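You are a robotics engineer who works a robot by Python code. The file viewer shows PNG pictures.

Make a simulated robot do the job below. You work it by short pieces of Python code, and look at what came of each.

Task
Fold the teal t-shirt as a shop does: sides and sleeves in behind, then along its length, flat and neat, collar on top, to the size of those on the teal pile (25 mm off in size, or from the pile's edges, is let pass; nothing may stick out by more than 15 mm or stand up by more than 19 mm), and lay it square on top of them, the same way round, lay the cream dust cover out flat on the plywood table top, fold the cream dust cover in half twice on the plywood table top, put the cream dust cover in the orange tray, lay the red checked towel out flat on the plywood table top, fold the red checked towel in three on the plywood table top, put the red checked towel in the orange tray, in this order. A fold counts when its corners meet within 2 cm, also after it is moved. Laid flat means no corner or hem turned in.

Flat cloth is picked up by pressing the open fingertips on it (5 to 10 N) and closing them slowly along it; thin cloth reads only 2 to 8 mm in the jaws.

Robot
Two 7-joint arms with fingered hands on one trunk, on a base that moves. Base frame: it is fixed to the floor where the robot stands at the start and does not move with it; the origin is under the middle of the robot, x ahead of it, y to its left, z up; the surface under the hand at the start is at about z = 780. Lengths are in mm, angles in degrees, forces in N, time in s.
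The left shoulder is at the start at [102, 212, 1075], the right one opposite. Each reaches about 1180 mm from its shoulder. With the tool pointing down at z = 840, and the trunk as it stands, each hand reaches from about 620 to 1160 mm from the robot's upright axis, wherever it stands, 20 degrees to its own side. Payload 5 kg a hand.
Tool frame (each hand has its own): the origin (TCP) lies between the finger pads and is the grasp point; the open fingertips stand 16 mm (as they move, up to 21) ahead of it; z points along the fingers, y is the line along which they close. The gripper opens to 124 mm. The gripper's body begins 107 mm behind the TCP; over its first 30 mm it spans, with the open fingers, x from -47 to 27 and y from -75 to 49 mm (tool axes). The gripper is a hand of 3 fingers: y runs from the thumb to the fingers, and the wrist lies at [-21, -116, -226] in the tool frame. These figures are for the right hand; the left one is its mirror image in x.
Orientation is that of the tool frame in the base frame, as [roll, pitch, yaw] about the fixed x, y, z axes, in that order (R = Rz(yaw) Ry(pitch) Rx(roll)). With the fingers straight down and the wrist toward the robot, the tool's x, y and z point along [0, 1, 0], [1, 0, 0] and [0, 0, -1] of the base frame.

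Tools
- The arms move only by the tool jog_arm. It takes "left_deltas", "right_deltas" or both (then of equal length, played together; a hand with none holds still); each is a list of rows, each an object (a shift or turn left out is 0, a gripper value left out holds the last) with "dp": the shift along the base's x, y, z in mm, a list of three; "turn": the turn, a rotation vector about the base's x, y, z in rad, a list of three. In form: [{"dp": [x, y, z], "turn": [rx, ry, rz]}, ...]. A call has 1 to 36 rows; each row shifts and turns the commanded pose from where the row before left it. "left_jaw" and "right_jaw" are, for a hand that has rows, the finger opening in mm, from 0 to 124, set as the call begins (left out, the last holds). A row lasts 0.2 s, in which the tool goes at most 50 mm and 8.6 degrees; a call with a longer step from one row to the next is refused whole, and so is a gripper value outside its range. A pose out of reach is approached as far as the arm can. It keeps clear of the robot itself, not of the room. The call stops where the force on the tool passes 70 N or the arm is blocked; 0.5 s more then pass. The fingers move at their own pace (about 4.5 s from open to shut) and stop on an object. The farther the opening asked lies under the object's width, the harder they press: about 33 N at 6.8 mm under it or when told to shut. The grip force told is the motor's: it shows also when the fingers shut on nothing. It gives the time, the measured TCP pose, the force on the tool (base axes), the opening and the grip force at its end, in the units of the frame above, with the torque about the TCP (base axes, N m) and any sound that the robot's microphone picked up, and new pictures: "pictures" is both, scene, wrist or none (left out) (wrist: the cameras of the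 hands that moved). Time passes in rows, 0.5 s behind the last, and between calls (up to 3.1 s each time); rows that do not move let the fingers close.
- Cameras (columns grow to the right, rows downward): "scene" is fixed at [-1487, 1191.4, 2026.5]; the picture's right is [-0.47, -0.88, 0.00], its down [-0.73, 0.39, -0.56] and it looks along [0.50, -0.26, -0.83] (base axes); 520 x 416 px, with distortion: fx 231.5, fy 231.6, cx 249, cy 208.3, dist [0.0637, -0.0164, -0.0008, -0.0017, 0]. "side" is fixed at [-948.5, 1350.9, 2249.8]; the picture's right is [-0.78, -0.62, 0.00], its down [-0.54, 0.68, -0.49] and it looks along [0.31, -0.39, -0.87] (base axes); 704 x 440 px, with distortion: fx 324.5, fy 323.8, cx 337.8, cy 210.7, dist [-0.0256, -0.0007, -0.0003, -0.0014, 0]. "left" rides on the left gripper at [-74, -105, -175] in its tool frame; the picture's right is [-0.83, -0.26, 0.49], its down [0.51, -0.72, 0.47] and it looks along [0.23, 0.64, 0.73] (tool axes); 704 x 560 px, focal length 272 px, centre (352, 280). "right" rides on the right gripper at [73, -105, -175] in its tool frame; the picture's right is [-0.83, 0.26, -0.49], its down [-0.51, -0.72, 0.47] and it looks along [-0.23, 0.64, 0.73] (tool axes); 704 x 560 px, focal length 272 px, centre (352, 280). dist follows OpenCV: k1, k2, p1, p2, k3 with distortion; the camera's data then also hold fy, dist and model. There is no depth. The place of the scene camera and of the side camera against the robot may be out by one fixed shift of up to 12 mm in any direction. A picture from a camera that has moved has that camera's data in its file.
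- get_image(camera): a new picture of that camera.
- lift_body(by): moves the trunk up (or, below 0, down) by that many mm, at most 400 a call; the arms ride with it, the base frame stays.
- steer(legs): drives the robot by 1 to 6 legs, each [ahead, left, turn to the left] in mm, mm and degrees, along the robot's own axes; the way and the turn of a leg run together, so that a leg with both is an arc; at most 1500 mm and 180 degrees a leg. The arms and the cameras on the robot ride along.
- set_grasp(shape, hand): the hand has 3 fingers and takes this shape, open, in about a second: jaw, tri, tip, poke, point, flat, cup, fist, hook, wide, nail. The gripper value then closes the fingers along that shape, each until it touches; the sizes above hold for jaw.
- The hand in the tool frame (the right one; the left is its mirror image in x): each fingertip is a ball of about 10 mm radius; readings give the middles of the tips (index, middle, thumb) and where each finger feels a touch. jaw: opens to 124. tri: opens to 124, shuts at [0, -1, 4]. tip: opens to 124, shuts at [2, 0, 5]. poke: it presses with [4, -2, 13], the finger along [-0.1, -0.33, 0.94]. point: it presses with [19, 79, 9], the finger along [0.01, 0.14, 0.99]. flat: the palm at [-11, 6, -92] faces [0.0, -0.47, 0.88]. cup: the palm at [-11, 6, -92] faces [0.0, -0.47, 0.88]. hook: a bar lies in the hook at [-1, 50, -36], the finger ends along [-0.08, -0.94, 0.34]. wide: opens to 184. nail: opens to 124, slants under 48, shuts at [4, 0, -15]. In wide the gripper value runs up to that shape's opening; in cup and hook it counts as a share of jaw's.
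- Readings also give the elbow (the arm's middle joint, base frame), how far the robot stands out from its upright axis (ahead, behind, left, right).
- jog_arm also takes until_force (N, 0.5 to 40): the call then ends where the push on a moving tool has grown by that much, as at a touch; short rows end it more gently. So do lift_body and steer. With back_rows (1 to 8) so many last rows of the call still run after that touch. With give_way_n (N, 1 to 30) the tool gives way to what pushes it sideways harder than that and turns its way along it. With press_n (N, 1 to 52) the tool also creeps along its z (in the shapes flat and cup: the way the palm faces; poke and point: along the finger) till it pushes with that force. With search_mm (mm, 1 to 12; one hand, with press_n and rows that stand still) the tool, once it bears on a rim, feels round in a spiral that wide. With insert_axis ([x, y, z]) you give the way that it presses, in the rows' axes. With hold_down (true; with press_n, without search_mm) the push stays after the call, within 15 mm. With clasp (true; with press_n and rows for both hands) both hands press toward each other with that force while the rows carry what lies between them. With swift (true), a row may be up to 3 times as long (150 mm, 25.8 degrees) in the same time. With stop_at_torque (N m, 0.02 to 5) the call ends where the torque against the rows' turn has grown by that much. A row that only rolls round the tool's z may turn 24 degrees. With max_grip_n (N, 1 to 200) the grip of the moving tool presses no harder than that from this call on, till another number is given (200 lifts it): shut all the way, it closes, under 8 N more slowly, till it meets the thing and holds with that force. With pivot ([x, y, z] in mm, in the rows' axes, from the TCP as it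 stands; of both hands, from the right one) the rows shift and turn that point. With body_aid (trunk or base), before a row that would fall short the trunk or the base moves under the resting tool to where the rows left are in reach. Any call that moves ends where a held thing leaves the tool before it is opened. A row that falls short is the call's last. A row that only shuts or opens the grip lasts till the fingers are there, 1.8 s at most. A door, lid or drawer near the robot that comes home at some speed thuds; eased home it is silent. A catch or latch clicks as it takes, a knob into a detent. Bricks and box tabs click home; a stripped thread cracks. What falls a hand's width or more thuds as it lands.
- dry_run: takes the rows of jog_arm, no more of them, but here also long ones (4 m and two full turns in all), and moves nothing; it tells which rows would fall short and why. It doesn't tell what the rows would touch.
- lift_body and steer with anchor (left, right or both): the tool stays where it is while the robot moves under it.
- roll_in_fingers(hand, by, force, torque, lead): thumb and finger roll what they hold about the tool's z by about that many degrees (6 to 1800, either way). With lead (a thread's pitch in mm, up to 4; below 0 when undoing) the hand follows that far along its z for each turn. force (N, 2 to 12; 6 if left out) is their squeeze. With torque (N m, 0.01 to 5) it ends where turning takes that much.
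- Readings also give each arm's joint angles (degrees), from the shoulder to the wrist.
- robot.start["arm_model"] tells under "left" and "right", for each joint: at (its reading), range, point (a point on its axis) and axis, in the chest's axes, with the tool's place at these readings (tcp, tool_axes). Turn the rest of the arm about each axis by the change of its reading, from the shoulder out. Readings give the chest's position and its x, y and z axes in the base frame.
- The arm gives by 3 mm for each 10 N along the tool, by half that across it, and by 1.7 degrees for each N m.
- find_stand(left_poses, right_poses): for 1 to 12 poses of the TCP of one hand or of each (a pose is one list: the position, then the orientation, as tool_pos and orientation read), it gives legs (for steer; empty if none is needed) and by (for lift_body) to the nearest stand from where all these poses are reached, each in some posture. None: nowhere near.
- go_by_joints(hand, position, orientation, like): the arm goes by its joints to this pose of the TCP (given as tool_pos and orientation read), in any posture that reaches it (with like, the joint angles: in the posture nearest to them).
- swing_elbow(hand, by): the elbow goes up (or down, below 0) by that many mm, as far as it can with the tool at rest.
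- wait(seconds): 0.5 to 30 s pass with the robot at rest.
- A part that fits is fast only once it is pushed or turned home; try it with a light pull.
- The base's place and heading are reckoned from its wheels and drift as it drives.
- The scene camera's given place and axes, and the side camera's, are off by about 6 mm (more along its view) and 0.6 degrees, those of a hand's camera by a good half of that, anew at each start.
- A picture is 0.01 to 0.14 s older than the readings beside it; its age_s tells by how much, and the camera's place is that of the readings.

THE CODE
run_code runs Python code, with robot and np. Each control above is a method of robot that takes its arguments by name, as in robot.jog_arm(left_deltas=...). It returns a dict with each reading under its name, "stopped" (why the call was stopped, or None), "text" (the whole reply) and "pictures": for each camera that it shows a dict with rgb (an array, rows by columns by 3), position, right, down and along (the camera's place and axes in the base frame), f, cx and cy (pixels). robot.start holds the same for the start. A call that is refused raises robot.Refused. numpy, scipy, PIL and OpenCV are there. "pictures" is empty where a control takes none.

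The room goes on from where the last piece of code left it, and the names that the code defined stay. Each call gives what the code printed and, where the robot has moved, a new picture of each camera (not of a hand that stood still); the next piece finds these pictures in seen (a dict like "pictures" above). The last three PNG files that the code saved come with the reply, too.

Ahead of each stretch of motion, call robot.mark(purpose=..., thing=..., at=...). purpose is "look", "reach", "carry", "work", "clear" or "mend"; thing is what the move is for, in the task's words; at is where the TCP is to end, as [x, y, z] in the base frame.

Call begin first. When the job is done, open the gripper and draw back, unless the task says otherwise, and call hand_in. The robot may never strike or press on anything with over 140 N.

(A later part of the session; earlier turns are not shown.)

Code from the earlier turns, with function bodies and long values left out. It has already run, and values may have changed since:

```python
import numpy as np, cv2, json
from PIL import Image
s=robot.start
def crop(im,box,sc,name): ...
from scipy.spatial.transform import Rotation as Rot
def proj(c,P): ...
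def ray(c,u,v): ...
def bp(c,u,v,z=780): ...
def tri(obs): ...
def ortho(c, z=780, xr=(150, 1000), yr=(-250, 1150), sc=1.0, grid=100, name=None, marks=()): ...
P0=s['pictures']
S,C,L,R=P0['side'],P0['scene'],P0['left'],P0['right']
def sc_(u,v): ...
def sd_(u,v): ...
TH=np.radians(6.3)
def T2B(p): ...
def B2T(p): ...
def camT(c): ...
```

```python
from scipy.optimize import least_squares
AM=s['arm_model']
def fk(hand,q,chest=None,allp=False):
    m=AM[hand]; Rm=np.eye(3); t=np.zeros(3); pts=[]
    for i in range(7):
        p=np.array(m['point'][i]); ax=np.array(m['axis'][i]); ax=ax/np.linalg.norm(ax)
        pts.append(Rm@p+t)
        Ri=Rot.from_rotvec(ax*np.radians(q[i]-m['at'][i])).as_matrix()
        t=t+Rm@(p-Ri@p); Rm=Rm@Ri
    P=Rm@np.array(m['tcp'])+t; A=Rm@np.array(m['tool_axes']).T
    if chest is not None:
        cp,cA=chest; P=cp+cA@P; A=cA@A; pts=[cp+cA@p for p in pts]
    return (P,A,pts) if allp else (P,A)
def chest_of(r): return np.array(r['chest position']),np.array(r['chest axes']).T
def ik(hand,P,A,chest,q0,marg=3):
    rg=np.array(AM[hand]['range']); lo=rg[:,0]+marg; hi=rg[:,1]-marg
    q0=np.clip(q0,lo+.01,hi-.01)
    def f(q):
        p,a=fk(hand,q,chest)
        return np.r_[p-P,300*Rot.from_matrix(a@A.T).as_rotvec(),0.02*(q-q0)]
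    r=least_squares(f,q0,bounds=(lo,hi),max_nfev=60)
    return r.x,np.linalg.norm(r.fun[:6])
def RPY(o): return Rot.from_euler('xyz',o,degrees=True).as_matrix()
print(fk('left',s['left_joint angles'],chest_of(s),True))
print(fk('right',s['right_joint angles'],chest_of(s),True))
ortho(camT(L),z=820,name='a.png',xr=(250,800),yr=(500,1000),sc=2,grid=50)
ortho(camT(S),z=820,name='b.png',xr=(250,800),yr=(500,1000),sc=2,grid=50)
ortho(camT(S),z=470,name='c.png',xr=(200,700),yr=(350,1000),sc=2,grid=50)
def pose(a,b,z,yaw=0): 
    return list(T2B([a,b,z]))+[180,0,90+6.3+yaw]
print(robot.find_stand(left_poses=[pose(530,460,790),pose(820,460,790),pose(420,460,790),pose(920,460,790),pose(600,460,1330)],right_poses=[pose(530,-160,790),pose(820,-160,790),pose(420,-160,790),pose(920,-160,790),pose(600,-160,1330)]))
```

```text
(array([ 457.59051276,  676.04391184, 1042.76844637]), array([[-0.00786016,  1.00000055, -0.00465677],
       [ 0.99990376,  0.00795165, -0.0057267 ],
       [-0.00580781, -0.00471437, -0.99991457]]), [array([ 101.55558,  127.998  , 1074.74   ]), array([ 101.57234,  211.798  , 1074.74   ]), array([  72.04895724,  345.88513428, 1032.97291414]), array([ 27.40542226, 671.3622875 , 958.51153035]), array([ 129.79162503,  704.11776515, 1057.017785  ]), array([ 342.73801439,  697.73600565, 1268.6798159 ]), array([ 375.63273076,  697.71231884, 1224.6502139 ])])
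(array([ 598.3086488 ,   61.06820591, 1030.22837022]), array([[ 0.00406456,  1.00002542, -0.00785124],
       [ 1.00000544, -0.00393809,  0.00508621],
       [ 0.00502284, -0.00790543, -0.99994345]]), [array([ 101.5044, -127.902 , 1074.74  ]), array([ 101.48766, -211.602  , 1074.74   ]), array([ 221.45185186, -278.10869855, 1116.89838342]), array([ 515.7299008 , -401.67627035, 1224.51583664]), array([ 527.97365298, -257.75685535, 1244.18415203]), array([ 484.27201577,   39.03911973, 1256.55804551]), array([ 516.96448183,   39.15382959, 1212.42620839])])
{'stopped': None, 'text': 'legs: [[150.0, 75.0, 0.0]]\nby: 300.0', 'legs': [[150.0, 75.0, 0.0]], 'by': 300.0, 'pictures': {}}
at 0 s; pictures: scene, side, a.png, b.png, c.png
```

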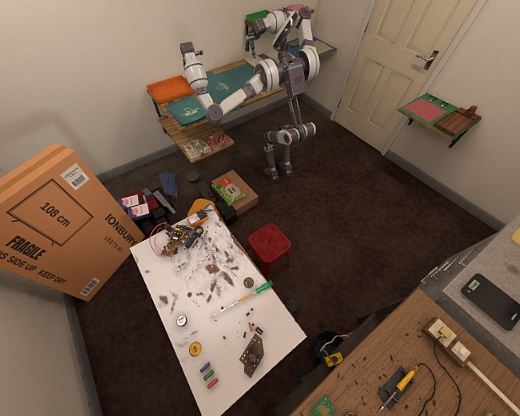

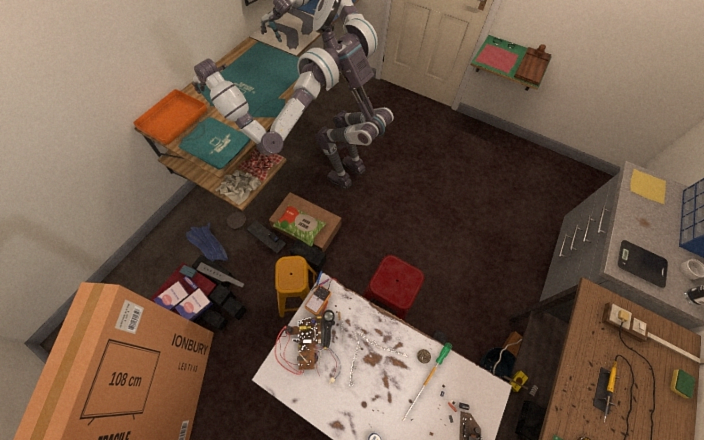

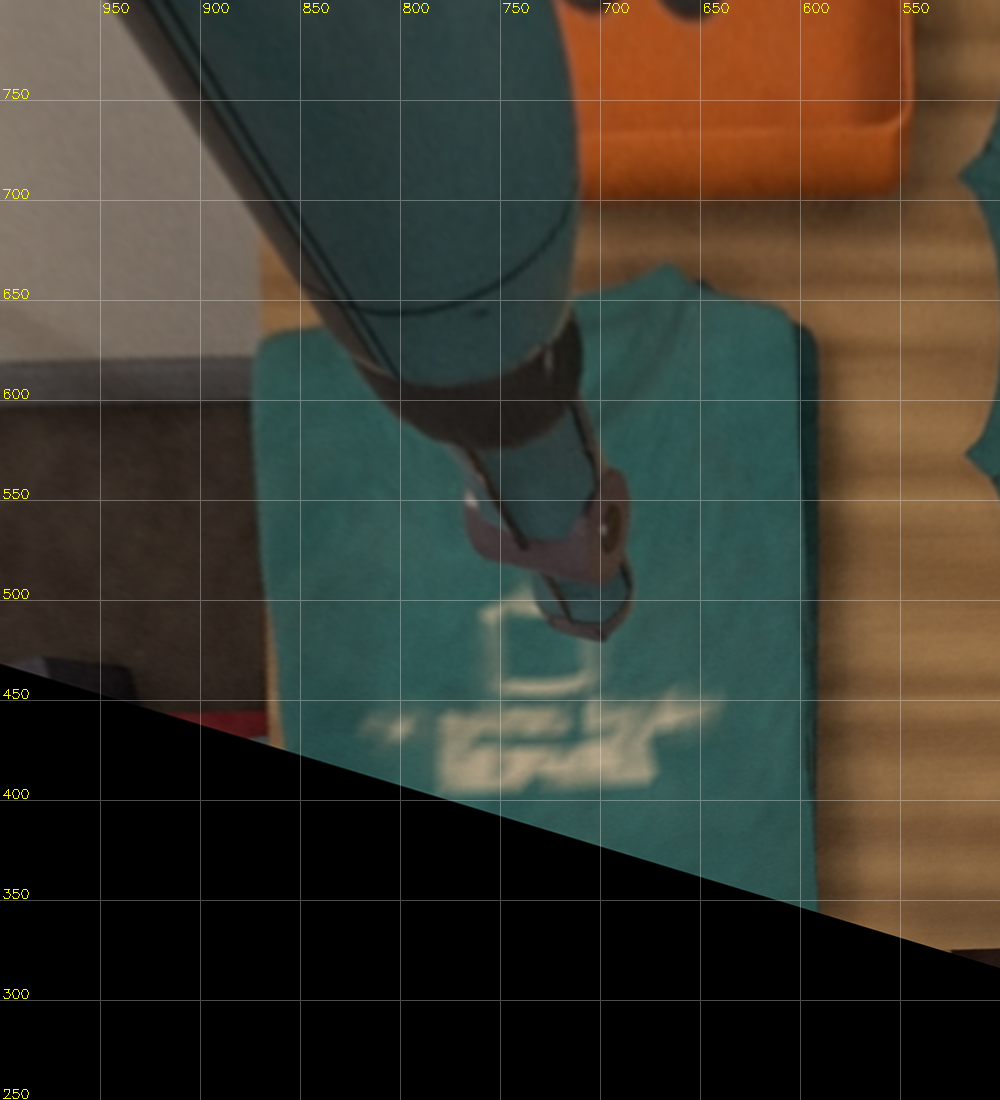

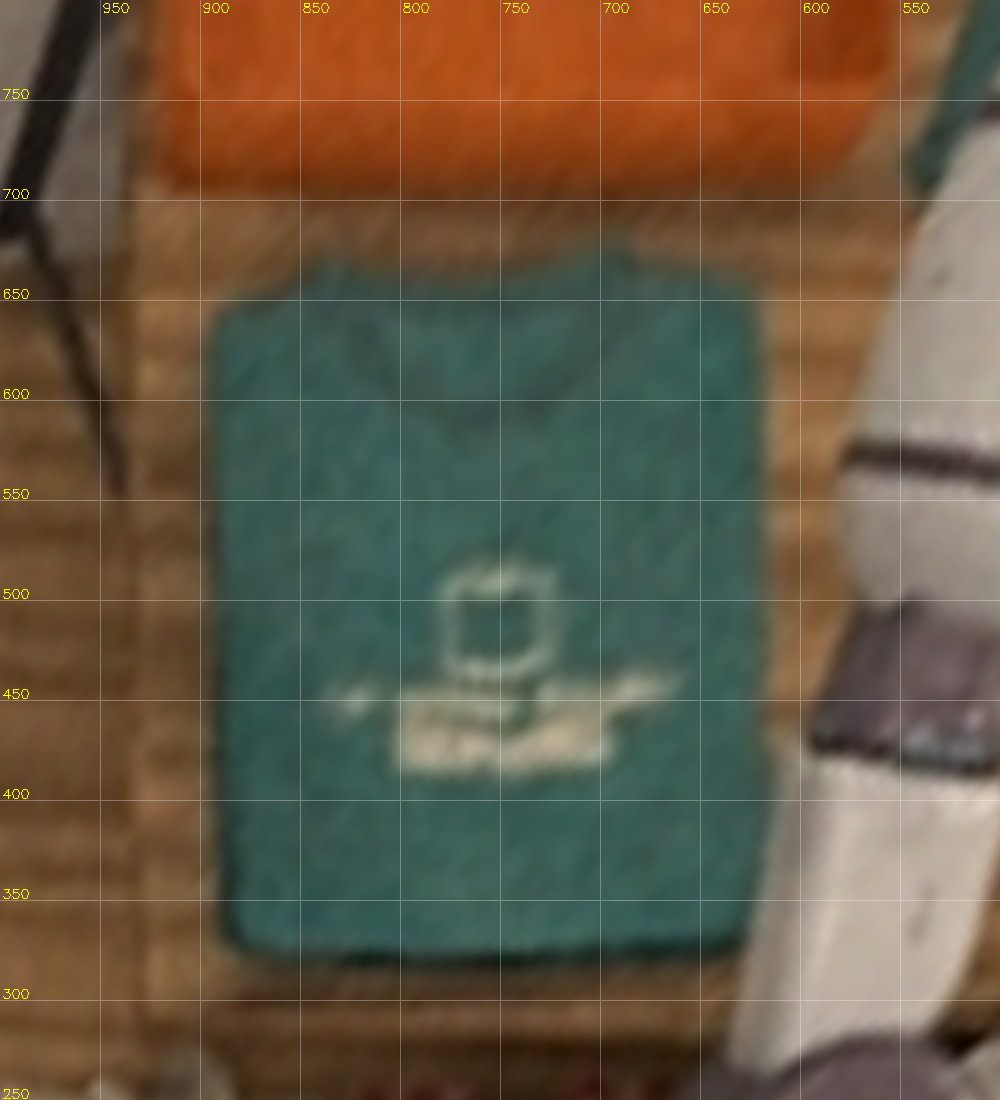

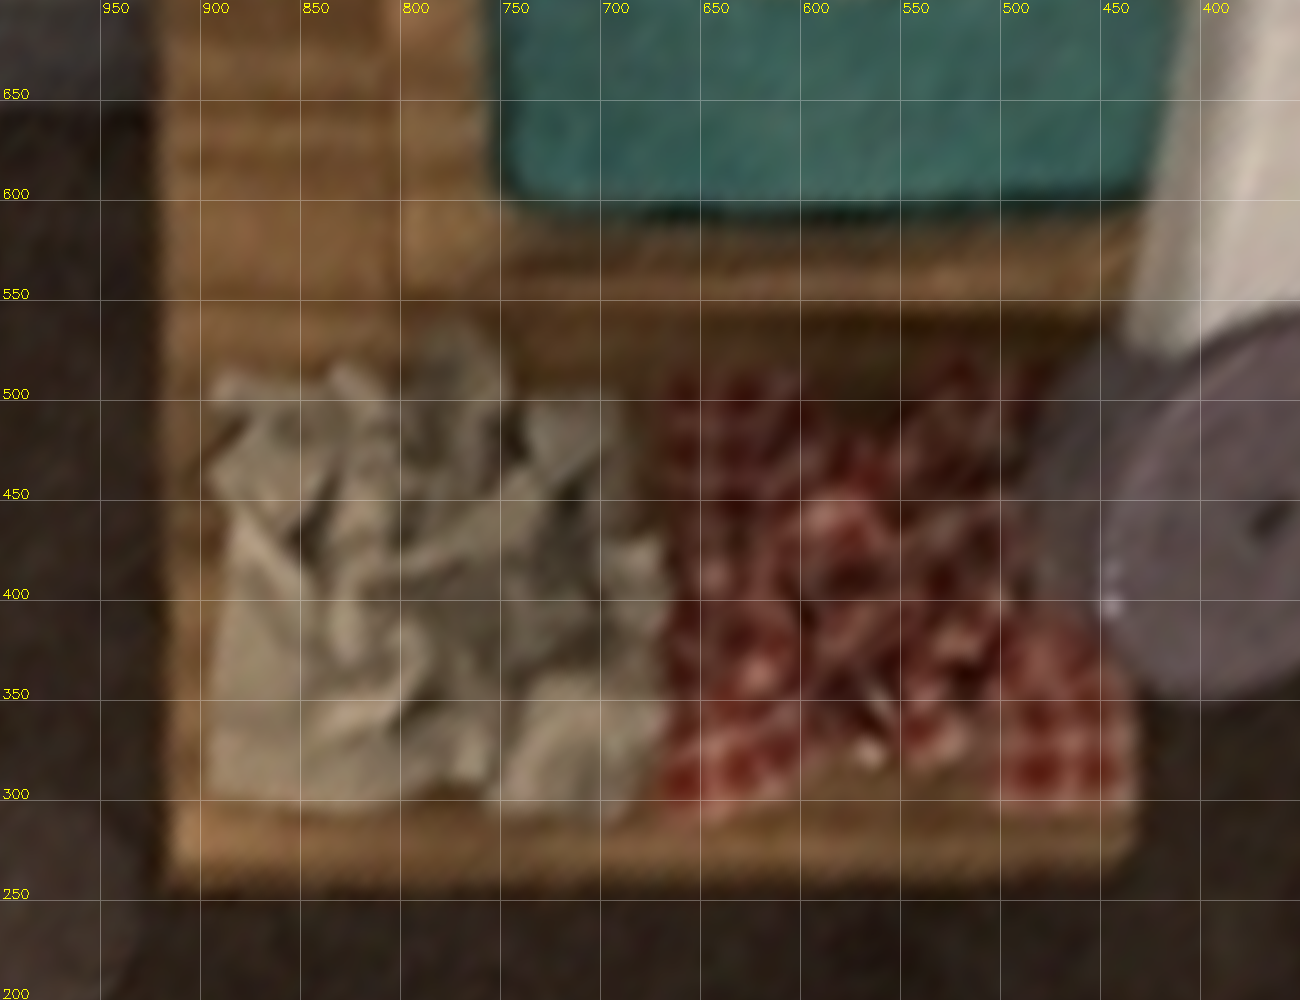

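```python
for n,o in dict(sh_back=[sc_(577,102),(R,516,158)],green_bl=[sc_(580,76),(R,554,140)]).items():
    P,e=tri(o); print(n,np.round(B2T(P)),e)
crop(R['rgb'],(420,100,704,330),4,'a.png')
crop(C['rgb'],(230,0,350,70),9,'b.png')
def ori(tilt=0,yaw=0,roll=0):
    # tool down, wrist toward -a ; tilt>0: fingers point forward ; yaw about z (table frame) ; roll about tool y
    A0=np.array([[0,1,0],[1,0,0],[0,0,-1.]]).T
    return Rot.from_euler('z',yaw,degrees=True).as_matrix()@Rot.from_euler('y',-tilt,degrees=True).as_matrix()@A0@Rot.from_euler('y',roll,degrees=True).as_matrix()
def RzT(): return Rot.from_euler('z',TH).as_matrix()
def poseT(p,A): return list(T2B(p))+list(Rot.from_matrix(RzT()@A).as_euler('xyz',degrees=True))
print(ori(30))
lp=[poseT([809,445,795],ori()),poseT([900,445,1310],ori(45)),poseT([420,445,800],ori(20)),poseT([910,345,795],ori())]
rp=[poseT([809,-165,795],ori()),poseT([900,-165,1310],ori(45)),poseT([420,-165,800],ori(20)),poseT([800,-165,795],ori())]
print(robot.find_stand(left_poses=lp,right_poses=rp)['text'])
for a in (850,900,950,1000):
    print(a,robot.find_stand(left_poses=[poseT([a,300,795],ori()),poseT([330,300,795],ori())])['text'])
```

```text
sh_back [1208. -338. 1051.] [array([ 0.1, -0. ]), array([-0.5, -0.2])]
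green_bl [1077. -272. 1139.] [array([ 1.2, -0.1]), array([-4.8, -4.1])]
[[ 0.         0.8660254  0.5      ]
 [ 1.         0.         0.       ]
 [ 0.         0.5       -0.8660254]]
legs: []
by: 200.0
850 legs: [[0.0, -225.0, 0.0]]
by: 0.0
900 legs: [[75.0, -225.0, 0.0]]
by: 0.0
950 legs: [[150.0, -225.0, 0.0]]
by: 0.0
1000 legs: [[150.0, -225.0, 0.0]]
by: 0.0
at 0 s; pictures: scene, side, a.png, b.png
```

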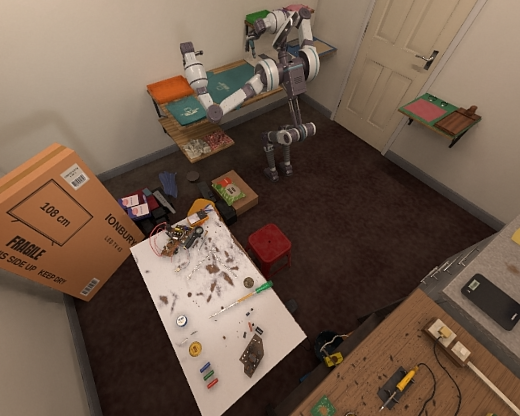

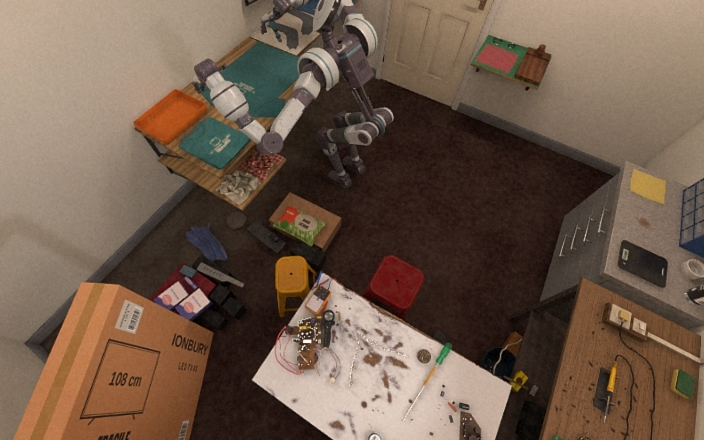

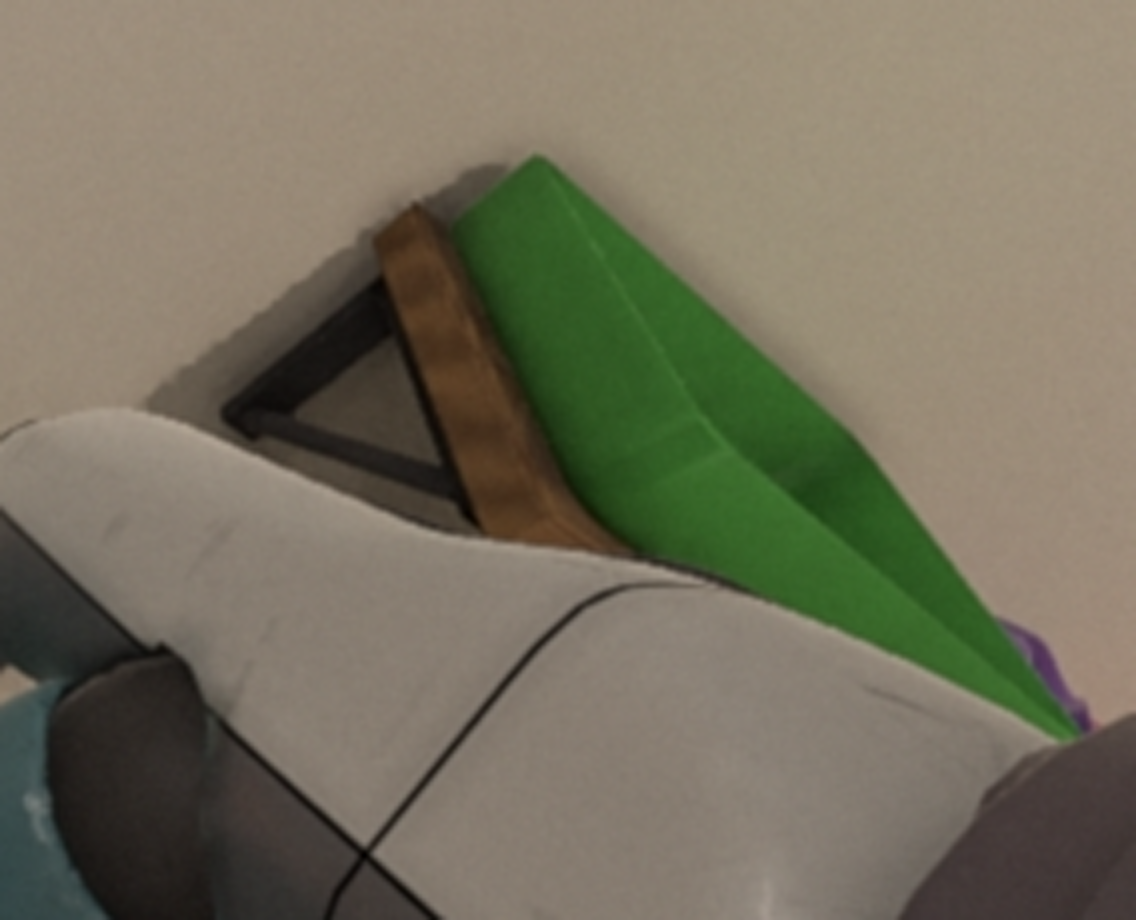

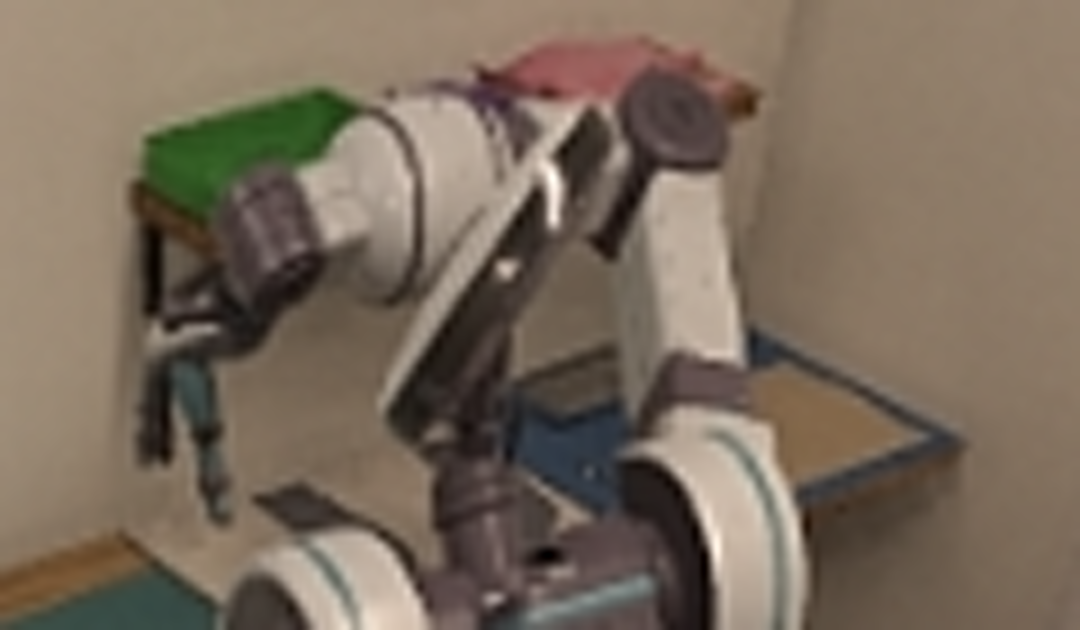

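```python
def brief(r):
    print('stopped:',r['stopped'],'| t',r.get('clock'))
    for h in('left','right'):
        if h+'_tool_pos' in r:
            print(h,'T',np.round(B2T(r[h+'_tool_pos']),1),'ori',r[h+'_orientation'],'F',r[h+'_ft_force'],'open',r[h+'_opening'],'grip',r[h+'_grasp_force'],'q',r[h+'_joint angles'],'elb',np.round(B2T(r[h+'_elbow'])))
robot.mark(purpose='reach',thing='teal t-shirt',at=list(T2B([809,445,800])))
r=robot.lift_body(by=250,anchor='both'); print(r['text'])
r=robot.steer(legs=[[0,140,6.1]],anchor='both'); print(r['text'])
```

```text
clock: 4.4
left_tool_pos: [457.2, 675.5, 1042.0]
left_orientation: [-179.6, 0.3, 90.5]
left_ft_force: [0.1, 0.0, 0.1]
left_wrist_torque: [0.0, 0.01, 0.0]
left_opening: 123.6
left_grasp_force: 0.1
left_shape: jaw
left_fingertips: [[-9.2, 71.1, 3.9], [15.6, 71.8, 4.6], [-0.5, -71.6, 1.9]]
left_joint angles: [-11.0, 54.9, 50.4, 112.2, 69.5, -78.6, -5.3]
left_elbow: [-57.1, 619.0, 1095.1]
right_tool_pos: [598.6, 60.6, 1029.6]
right_orientation: [-179.6, -0.2, 89.5]
right_ft_force: [0.0, -0.2, -0.3]
right_wrist_torque: [0.03, -0.01, 0.02]
right_opening: 123.6
right_grasp_force: 0.1
right_shape: jaw
right_fingertips: [[8.2, 70.8, 3.8], [-15.4, 72.4, 5.0], [0.2, -72.4, 1.8]]
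right_joint angles: [115.0, 25.5, -107.5, 121.5, 51.5, -80.5, 104.0]
right_elbow: [486.1, -386.9, 1376.0]
trunk travel left (down, up): [-513.0, 50.0]
robot x, y, heading: [1.2, 1.0, 0.2]
stands out: [690.0, 260.0, 760.0, 470.0]
chest position: [23.3, 0.1, 1333.8]
chest axes: [[0.9539, -0.0002, -0.3], [0.0002, 1.0, 0.0], [0.3, -0.0001, 0.9539]]
clock: 8.1
left_tool_pos: [457.1, 676.5, 1043.0]
left_orientation: [-179.6, 0.2, 90.9]
left_ft_force: [0.4, 0.3, -0.2]
left_wrist_torque: [-0.05, 0.06, -0.03]
left_opening: 123.6
left_grasp_force: 0.1
left_shape: jaw
left_fingertips: [[-9.2, 71.1, 3.9], [15.6, 71.8, 4.6], [-0.5, -71.6, 1.9]]
left_joint angles: [-2.0, 63.9, 27.8, 126.4, 62.5, -74.0, 17.4]
left_elbow: [-70.9, 784.9, 1134.1]
right_tool_pos: [598.9, 61.6, 1030.4]
right_orientation: [-179.7, -0.4, 89.7]
right_ft_force: [0.0, 0.1, -0.2]
right_wrist_torque: [-0.01, -0.01, -0.01]
right_opening: 123.6
right_grasp_force: 0.1
right_shape: jaw
right_fingertips: [[8.2, 70.8, 3.8], [-15.4, 72.4, 5.0], [0.2, -72.4, 1.8]]
right_joint angles: [117.2, 51.5, -112.0, 131.4, 47.3, -75.5, 95.9]
right_elbow: [416.1, -383.1, 1370.9]
trunk travel left (down, up): [-514.0, 50.0]
robot x, y, heading: [-7.4, 140.7, 6.3]
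stands out: [680.0, 260.0, 740.0, 660.0]
chest position: [16.0, 141.6, 1334.9]
chest axes: [[0.9491, 0.104, -0.2974], [-0.1089, 0.9941, 0.0004], [0.2957, 0.032, 0.9548]]
at 8 s; pictures: scene, side
```

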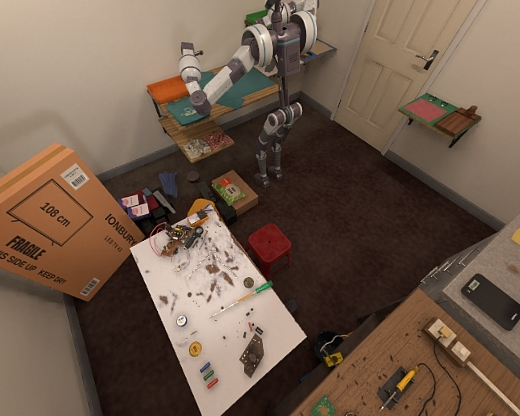

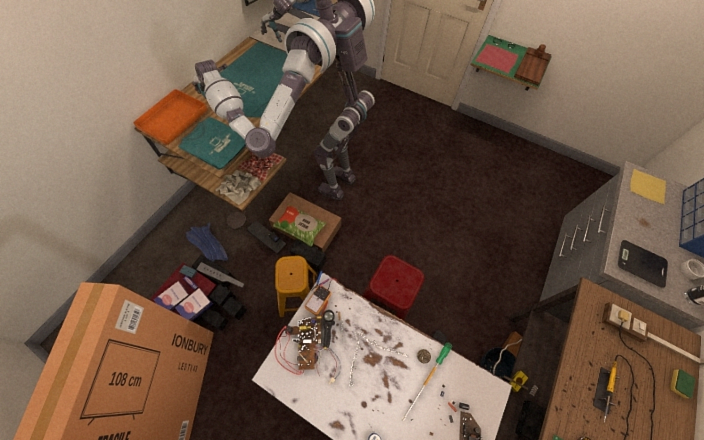

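```python
from scipy.spatial.transform import Slerp
from scipy.interpolate import PchipInterpolator
ST=dict(r)
def upd(r):
    for k,v in r.items():
        if k not in('pictures',): ST[k]=v
    return r
def cur(h): return B2T(ST[h+'_tool_pos']), RzT().T@RPY(ST[h+'_orientation'])
def mkrows(paths,step=40,ang=7.0,n=None,ease=True,lin=False,start=None):
    # paths: {hand:[(p,A),...]} all of equal length; shared timing
    hs=list(paths); W={h:[(start[h] if start else cur(h))]+[(np.array(p,float),A) for p,A in paths[h]] for h in hs}
    m=len(W[hs[0]])
    seg=[max(max(np.linalg.norm(W[h][i+1][0]-W[h][i][0])/step,np.degrees(Rot.from_matrix(W[h][i+1][1]@W[h][i][1].T).magnitude())/ang) for h in hs)+1e-3 for i in range(m-1)]
    T=np.r_[0,np.cumsum(seg)]
    N=n or max(1,int(np.ceil(T[-1]))+(2 if ease and T[-1]>2.5 else 0))
    while True:
        w=np.ones(N)
        if ease and N>=5: w[0]=w[-1]=0.35; w[1]=w[-2]=0.75
        u=np.r_[0,np.cumsum(w)]; u=np.clip(u/u[-1]*T[-1],0,T[-1]); out={}; ok=True
        for h in hs:
            Ps=np.array([p for p,_ in W[h]])
            P=np.stack([np.interp(u,T,Ps[:,k]) for k in range(3)],1) if (lin or m==2) else PchipInterpolator(T,Ps)(u)
            Rs=Slerp(T,Rot.from_matrix([A for _,A in W[h]]))(u)
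            rows=[]
            for i in range(N):
                dp=T2B(P[i+1]-P[i]); tv=T2B((Rs[i+1]*Rs[i].inv()).as_rotvec())
                if np.linalg.norm(dp)>49.5 or np.degrees(np.linalg.norm(tv))>8.5: ok=False
                rows.append({'dp':[float(x) for x in dp],'turn':[float(x) for x in tv]})
            out[h+'_deltas']=rows
        if ok: return out
        N+=1
def longrows(paths):
    out={}
    for h,w in paths.items():
        p,A=cur(h); rows=[]
        for q,B in w:
            q=np.array(q,float)
            rows.append({'dp':[float(x) for x in T2B(q-p)],'turn':[float(x) for x in T2B(Rot.from_matrix(B@A.T).as_rotvec())]}); p,A=q,B
        out[h+'_deltas']=rows
    return out
def dry(**paths):
    t=robot.dry_run(**longrows(paths))['text']; print(t); return t
def go(left=None,right=None,step=40,ang=7.0,n=None,ease=True,lin=False,hold=0,show=True,**kw):
    paths={h:w for h,w in(('left',left),('right',right)) if w}
    rows=mkrows(paths,step,ang,n,ease,lin)
    for k in rows: rows[k]+= [{'dp':[0,0,0]}]*hold
    N=len(next(iter(rows.values())))
    nc=int(np.ceil(N/36)); sz=int(np.ceil(N/nc))
    for i in range(0,N,sz):
        r=upd(robot.jog_arm(**{k:v[i:i+sz] for k,v in rows.items()},**kw))
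        if r['stopped']: break
    if show: brief(r)
    return r
def still(hands,n=1,show=True,**kw):
    r=upd(robot.jog_arm(**{h+'_deltas':[{'dp':[0,0,0]}]*n for h in hands},**kw))
    if show: brief(r)
    return r
def m1(b):
    return [([809,b,900],ori()),([809,b,795],ori()),([780,b,1000],ori(10)),([800,b+20,1200],ori(25)),([890,b+20,1320],ori(35)),([880,b+10,1280],ori(35)),([630,b,1040],ori(30)),([385,b,800],ori(20))]
dry(left=m1(450),right=m1(-155))
ortho(camT(seen['side']),name='a.png',xr=(200,1100),yr=(-350,1000),sc=1.1,grid=100)
```

```text
every row is in reach
left fingertips at the last pose, as now bent (base frame): [[402.0, 488.0, 821.0], [400.0, 513.0, 820.0], [267.0, 482.0, 773.0]]
right fingertips at the last pose, as now bent (base frame): [[466.0, -95.0, 821.0], [470.0, -120.0, 820.0], [333.0, -119.0, 774.0]]
at 8 s; pictures: scene, side, a.png
```

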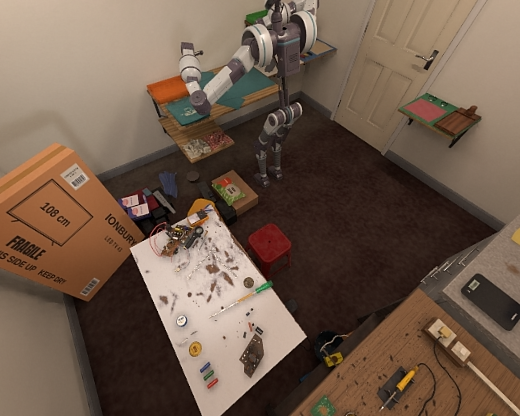

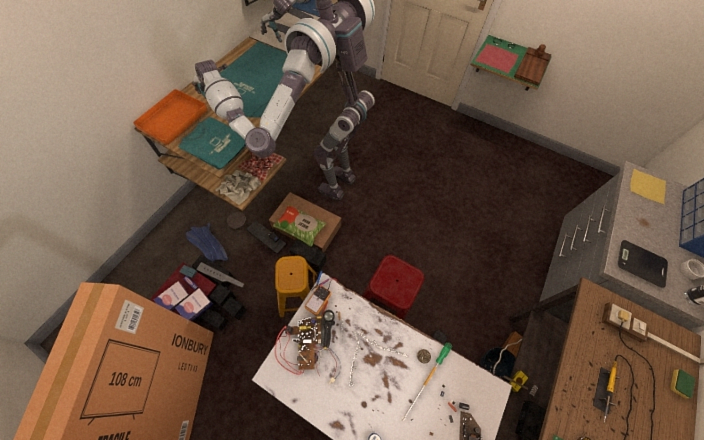

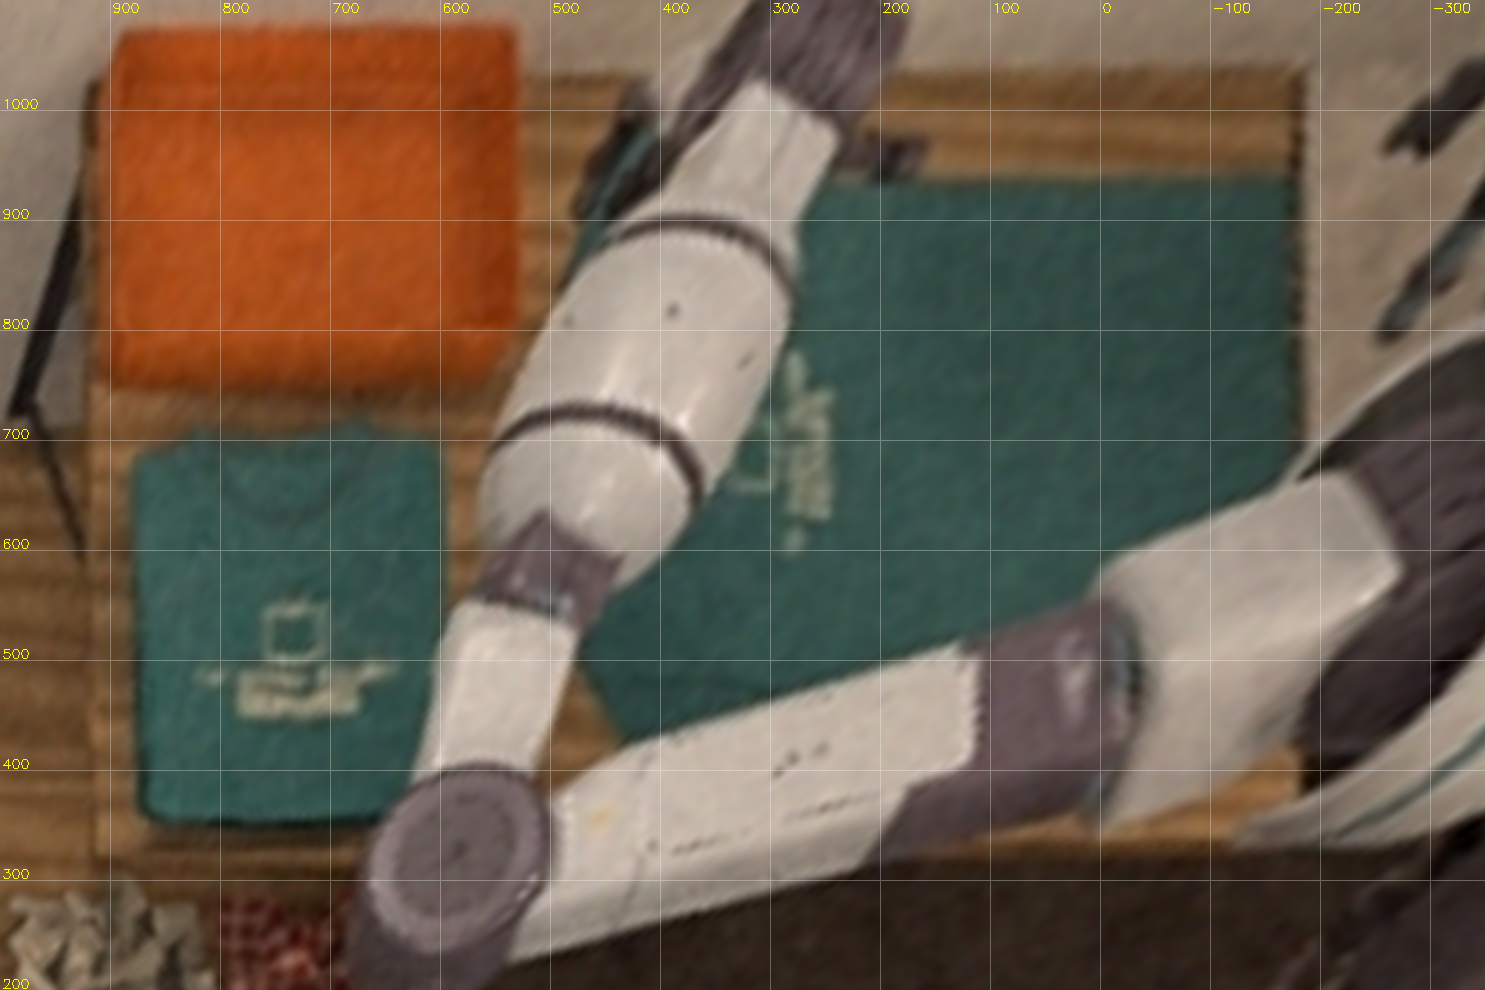

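```python
robot.mark(purpose='reach',thing='teal t-shirt',at=list(T2B([809,450,795])))
r=go(left=[([760,480,960],ori()),([809,452,870],ori())],right=[([760,-115,960],ori()),([809,-155,870],ori())],left_jaw=50,right_jaw=50,pictures='wrist')
print(r['left_fingertips'],r['right_fingertips'])
pl,pr=r['pictures']['left'],r['pictures']['right']
ortho(camT(pl),name='a.png',xr=(550,1100),yr=(50,700),sc=2,grid=50);ortho(camT(pr),name='b.png',xr=(550,1100),yr=(-400,250),sc=2,grid=50)
```

```text
stopped: None | t 11.3
left T [808.9 452.  869.6] ori [-180.0, 0.2, 96.3] F [0.1, 0.4, 0.1] open 50.1 grip 0.0 q [49.8, 37.7, -29.2, 91.4, 31.8, -69.6, 25.4] elb [ 286.  630. 1016.]
right T [ 808.6 -154.6  869.7] ori [179.9, -0.2, 96.0] F [-0.2, 0.0, 0.0] open 47.1 grip 0.1 q [105.5, 49.7, -116.4, 92.0, 48.1, -40.4, 69.2] elb [ 383. -416. 1302.]
[[-8.4, 35.1, 5.3], [15.0, 35.3, 5.6], [0.0, -36.3, 3.8]] [[7.9, 33.6, 4.6], [-15.2, 34.0, 5.6], [-0.4, -35.6, 4.0]]
at 11 s; pictures: scene, right, left, side, a.png, b.png
```

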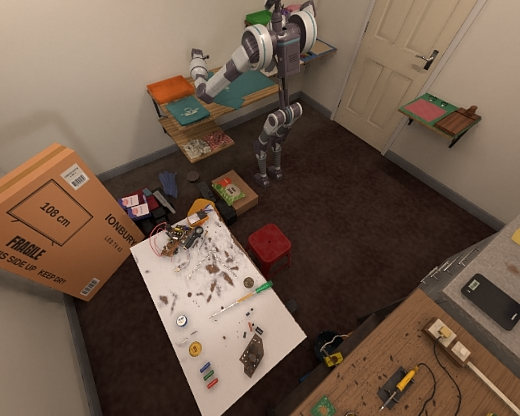

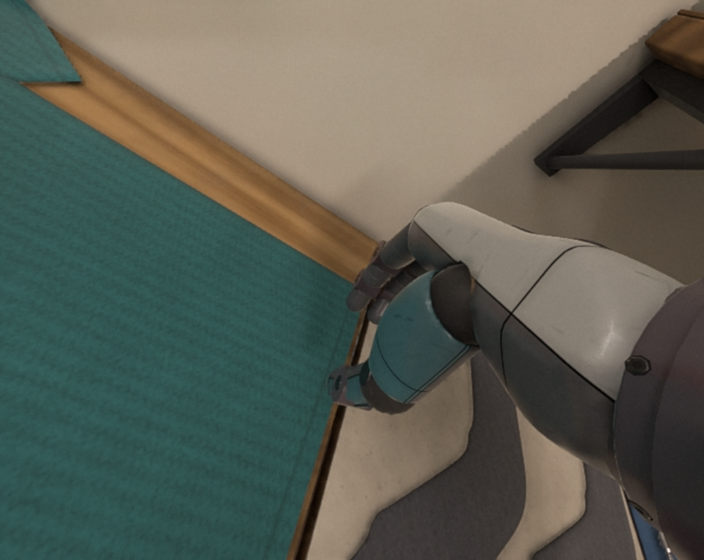

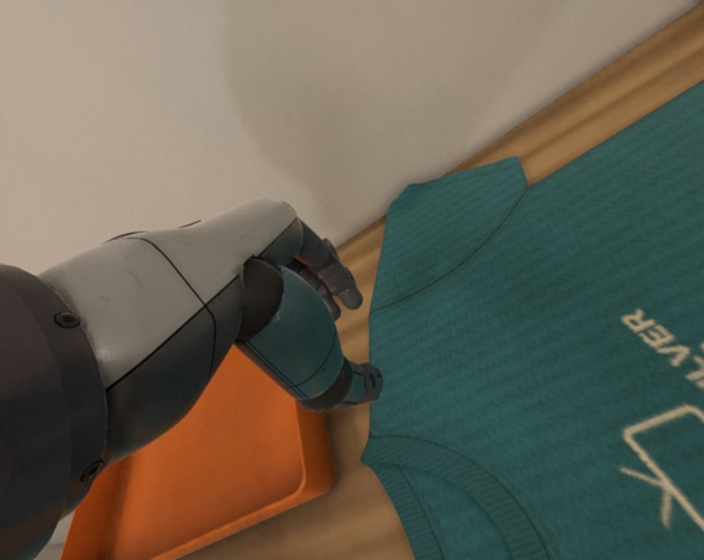

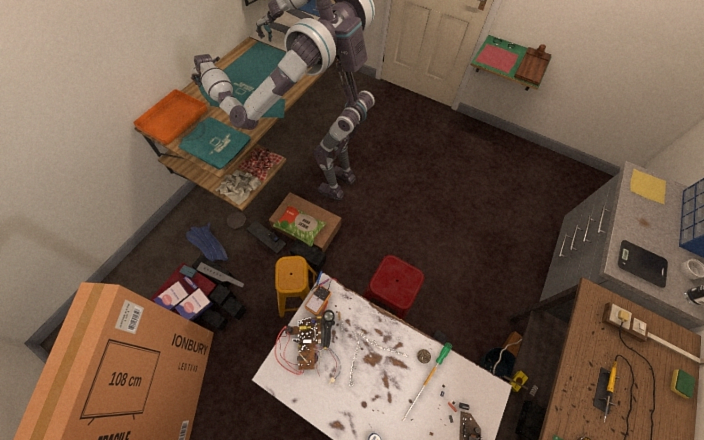

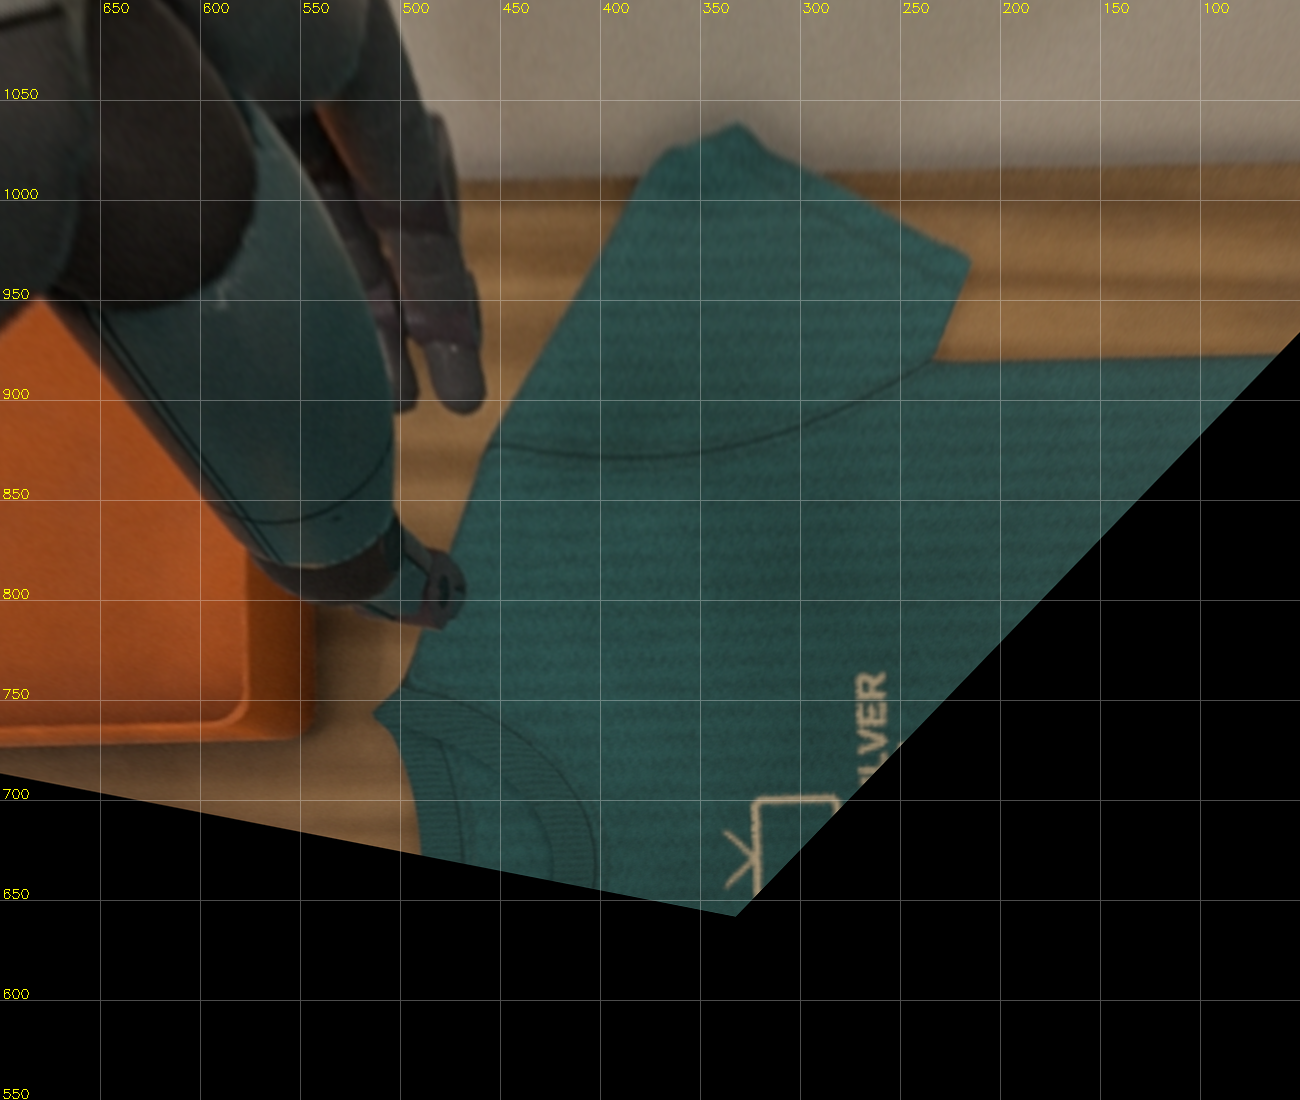

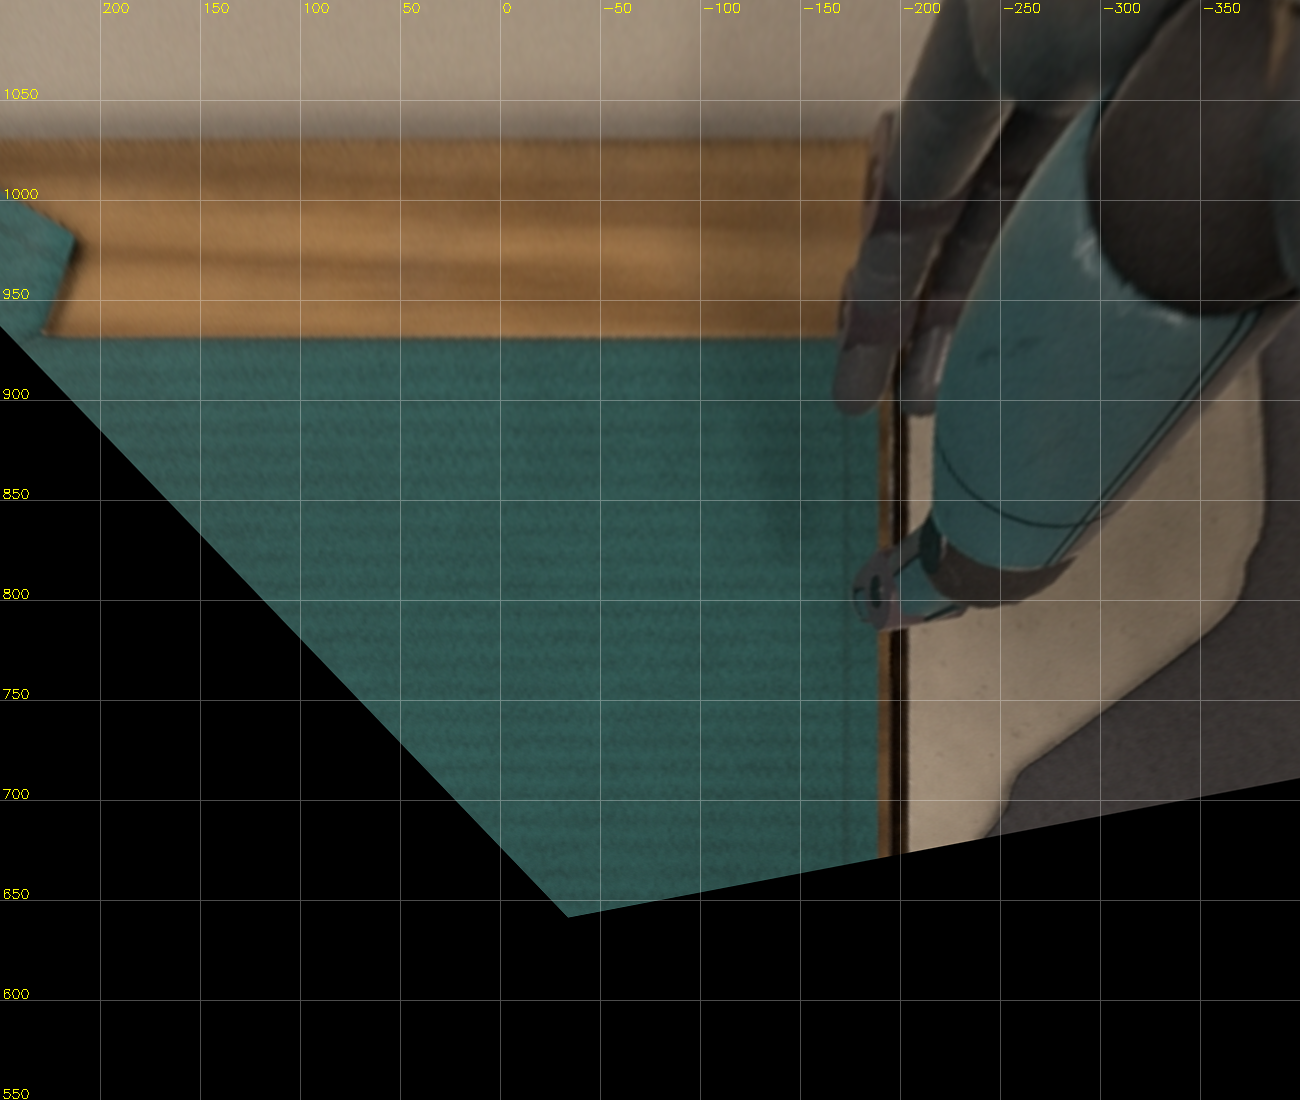

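```python
for o in ([(R,514,160),(pr,647,42)],[(R,476,203),(pr,535,160)]):
    P,e=tri(o); print(np.round(B2T(P)),e)
r=go(left=[([805,449,803],ori())],right=[([816,-160,803],ori())],step=25)
r=still(['left','right'],6,press_n=7,pictures='wrist')
print(r['text'])
```

```text
[1017. -224. 1089.] [array([-1. , -0.5]), array([2.8, 0.8])]
[1006. -236.  994.] [array([-1. , -0.4]), array([2.2, 0.7])]
stopped: None | t 12.7
left T [804.6 448.8 803.5] ori [-180.0, 0.1, 96.3] F [0.3, 0.4, 0.1] open 50.1 grip 0.1 q [46.5, 35.8, -30.1, 87.3, 29.0, -63.5, 25.2] elb [272. 617. 996.]
right T [ 816.9 -160.   804.1] ori [-179.9, 0.1, 96.5] F [-0.2, -0.1, 0.3] open 47.1 grip 0.1 q [99.8, 46.6, -116.4, 85.4, 44.7, -35.9, 70.6] elb [ 397. -398. 1267.]
stopped: None | t 14.4
left T [804.6 448.9 795.3] ori [180.0, -0.1, 96.3] F [0.3, -0.2, 7.6] open 50.7 grip 0.0 q [46.3, 35.4, -30.3, 86.4, 28.5, -62.7, 24.9] elb [272. 614. 994.]
right T [ 816.8 -159.9  798.5] ori [179.6, 0.1, 96.6] F [-0.7, -0.1, 8.0] open 50.7 grip 0.1 q [98.8, 46.5, -115.9, 84.9, 43.4, -35.5, 71.3] elb [ 397. -397. 1261.]
clock: 14.4
left_tool_pos: [750.5, 534.5, 795.3]
left_orientation: [180.0, -0.1, 96.3]
left_ft_force: [0.3, -0.2, 7.6]
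left_mean force: [0.32, 0.32, 4.21]
left_wrist_torque: [-0.07, 0.25, -0.03]
left_opening: 50.7
left_grasp_force: 0.0
left_shape: jaw
left_fingertips: [[-8.4, 35.1, 5.3], [15.0, 35.3, 5.6], [0.7, -36.3, 2.6]]
left_joint angles: [46.3, 35.4, -30.3, 86.4, 28.5, -62.7, 24.9]
left_elbow: [203.0, 640.1, 994.0]
right_tool_pos: [829.4, -69.3, 798.5]
right_orientation: [179.6, 0.1, 96.6]
right_ft_force: [-0.7, -0.1, 8.0]
right_mean force: [-0.48, -0.19, 4.72]
right_wrist_torque: [0.02, -0.22, 0.01]
right_opening: 50.7
right_grasp_force: 0.1
right_shape: jaw
right_fingertips: [[7.9, 33.6, 4.6], [-15.2, 34.0, 5.6], [0.2, -35.9, 3.4]]
right_joint angles: [98.8, 46.5, -115.9, 84.9, 43.4, -35.5, 71.3]
right_elbow: [438.1, -351.0, 1261.1]
left joints allow a turn about the tool's z of: [130.0, -170.0]
right joints allow a turn about the tool's z of: [160.0, -20.0]
trunk travel left (down, up): [-514.0, 50.0]
robot x, y, heading: [-7.4, 140.8, 6.3]
stands out: [880.0, 260.0, 570.0, 630.0]
chest position: [13.7, 141.8, 1334.7]
chest axes: [[0.9495, 0.104, -0.296], [-0.1089, 0.9941, 0.0002], [0.2943, 0.0321, 0.9552]]
at 14 s; pictures: scene, right, left, side
```

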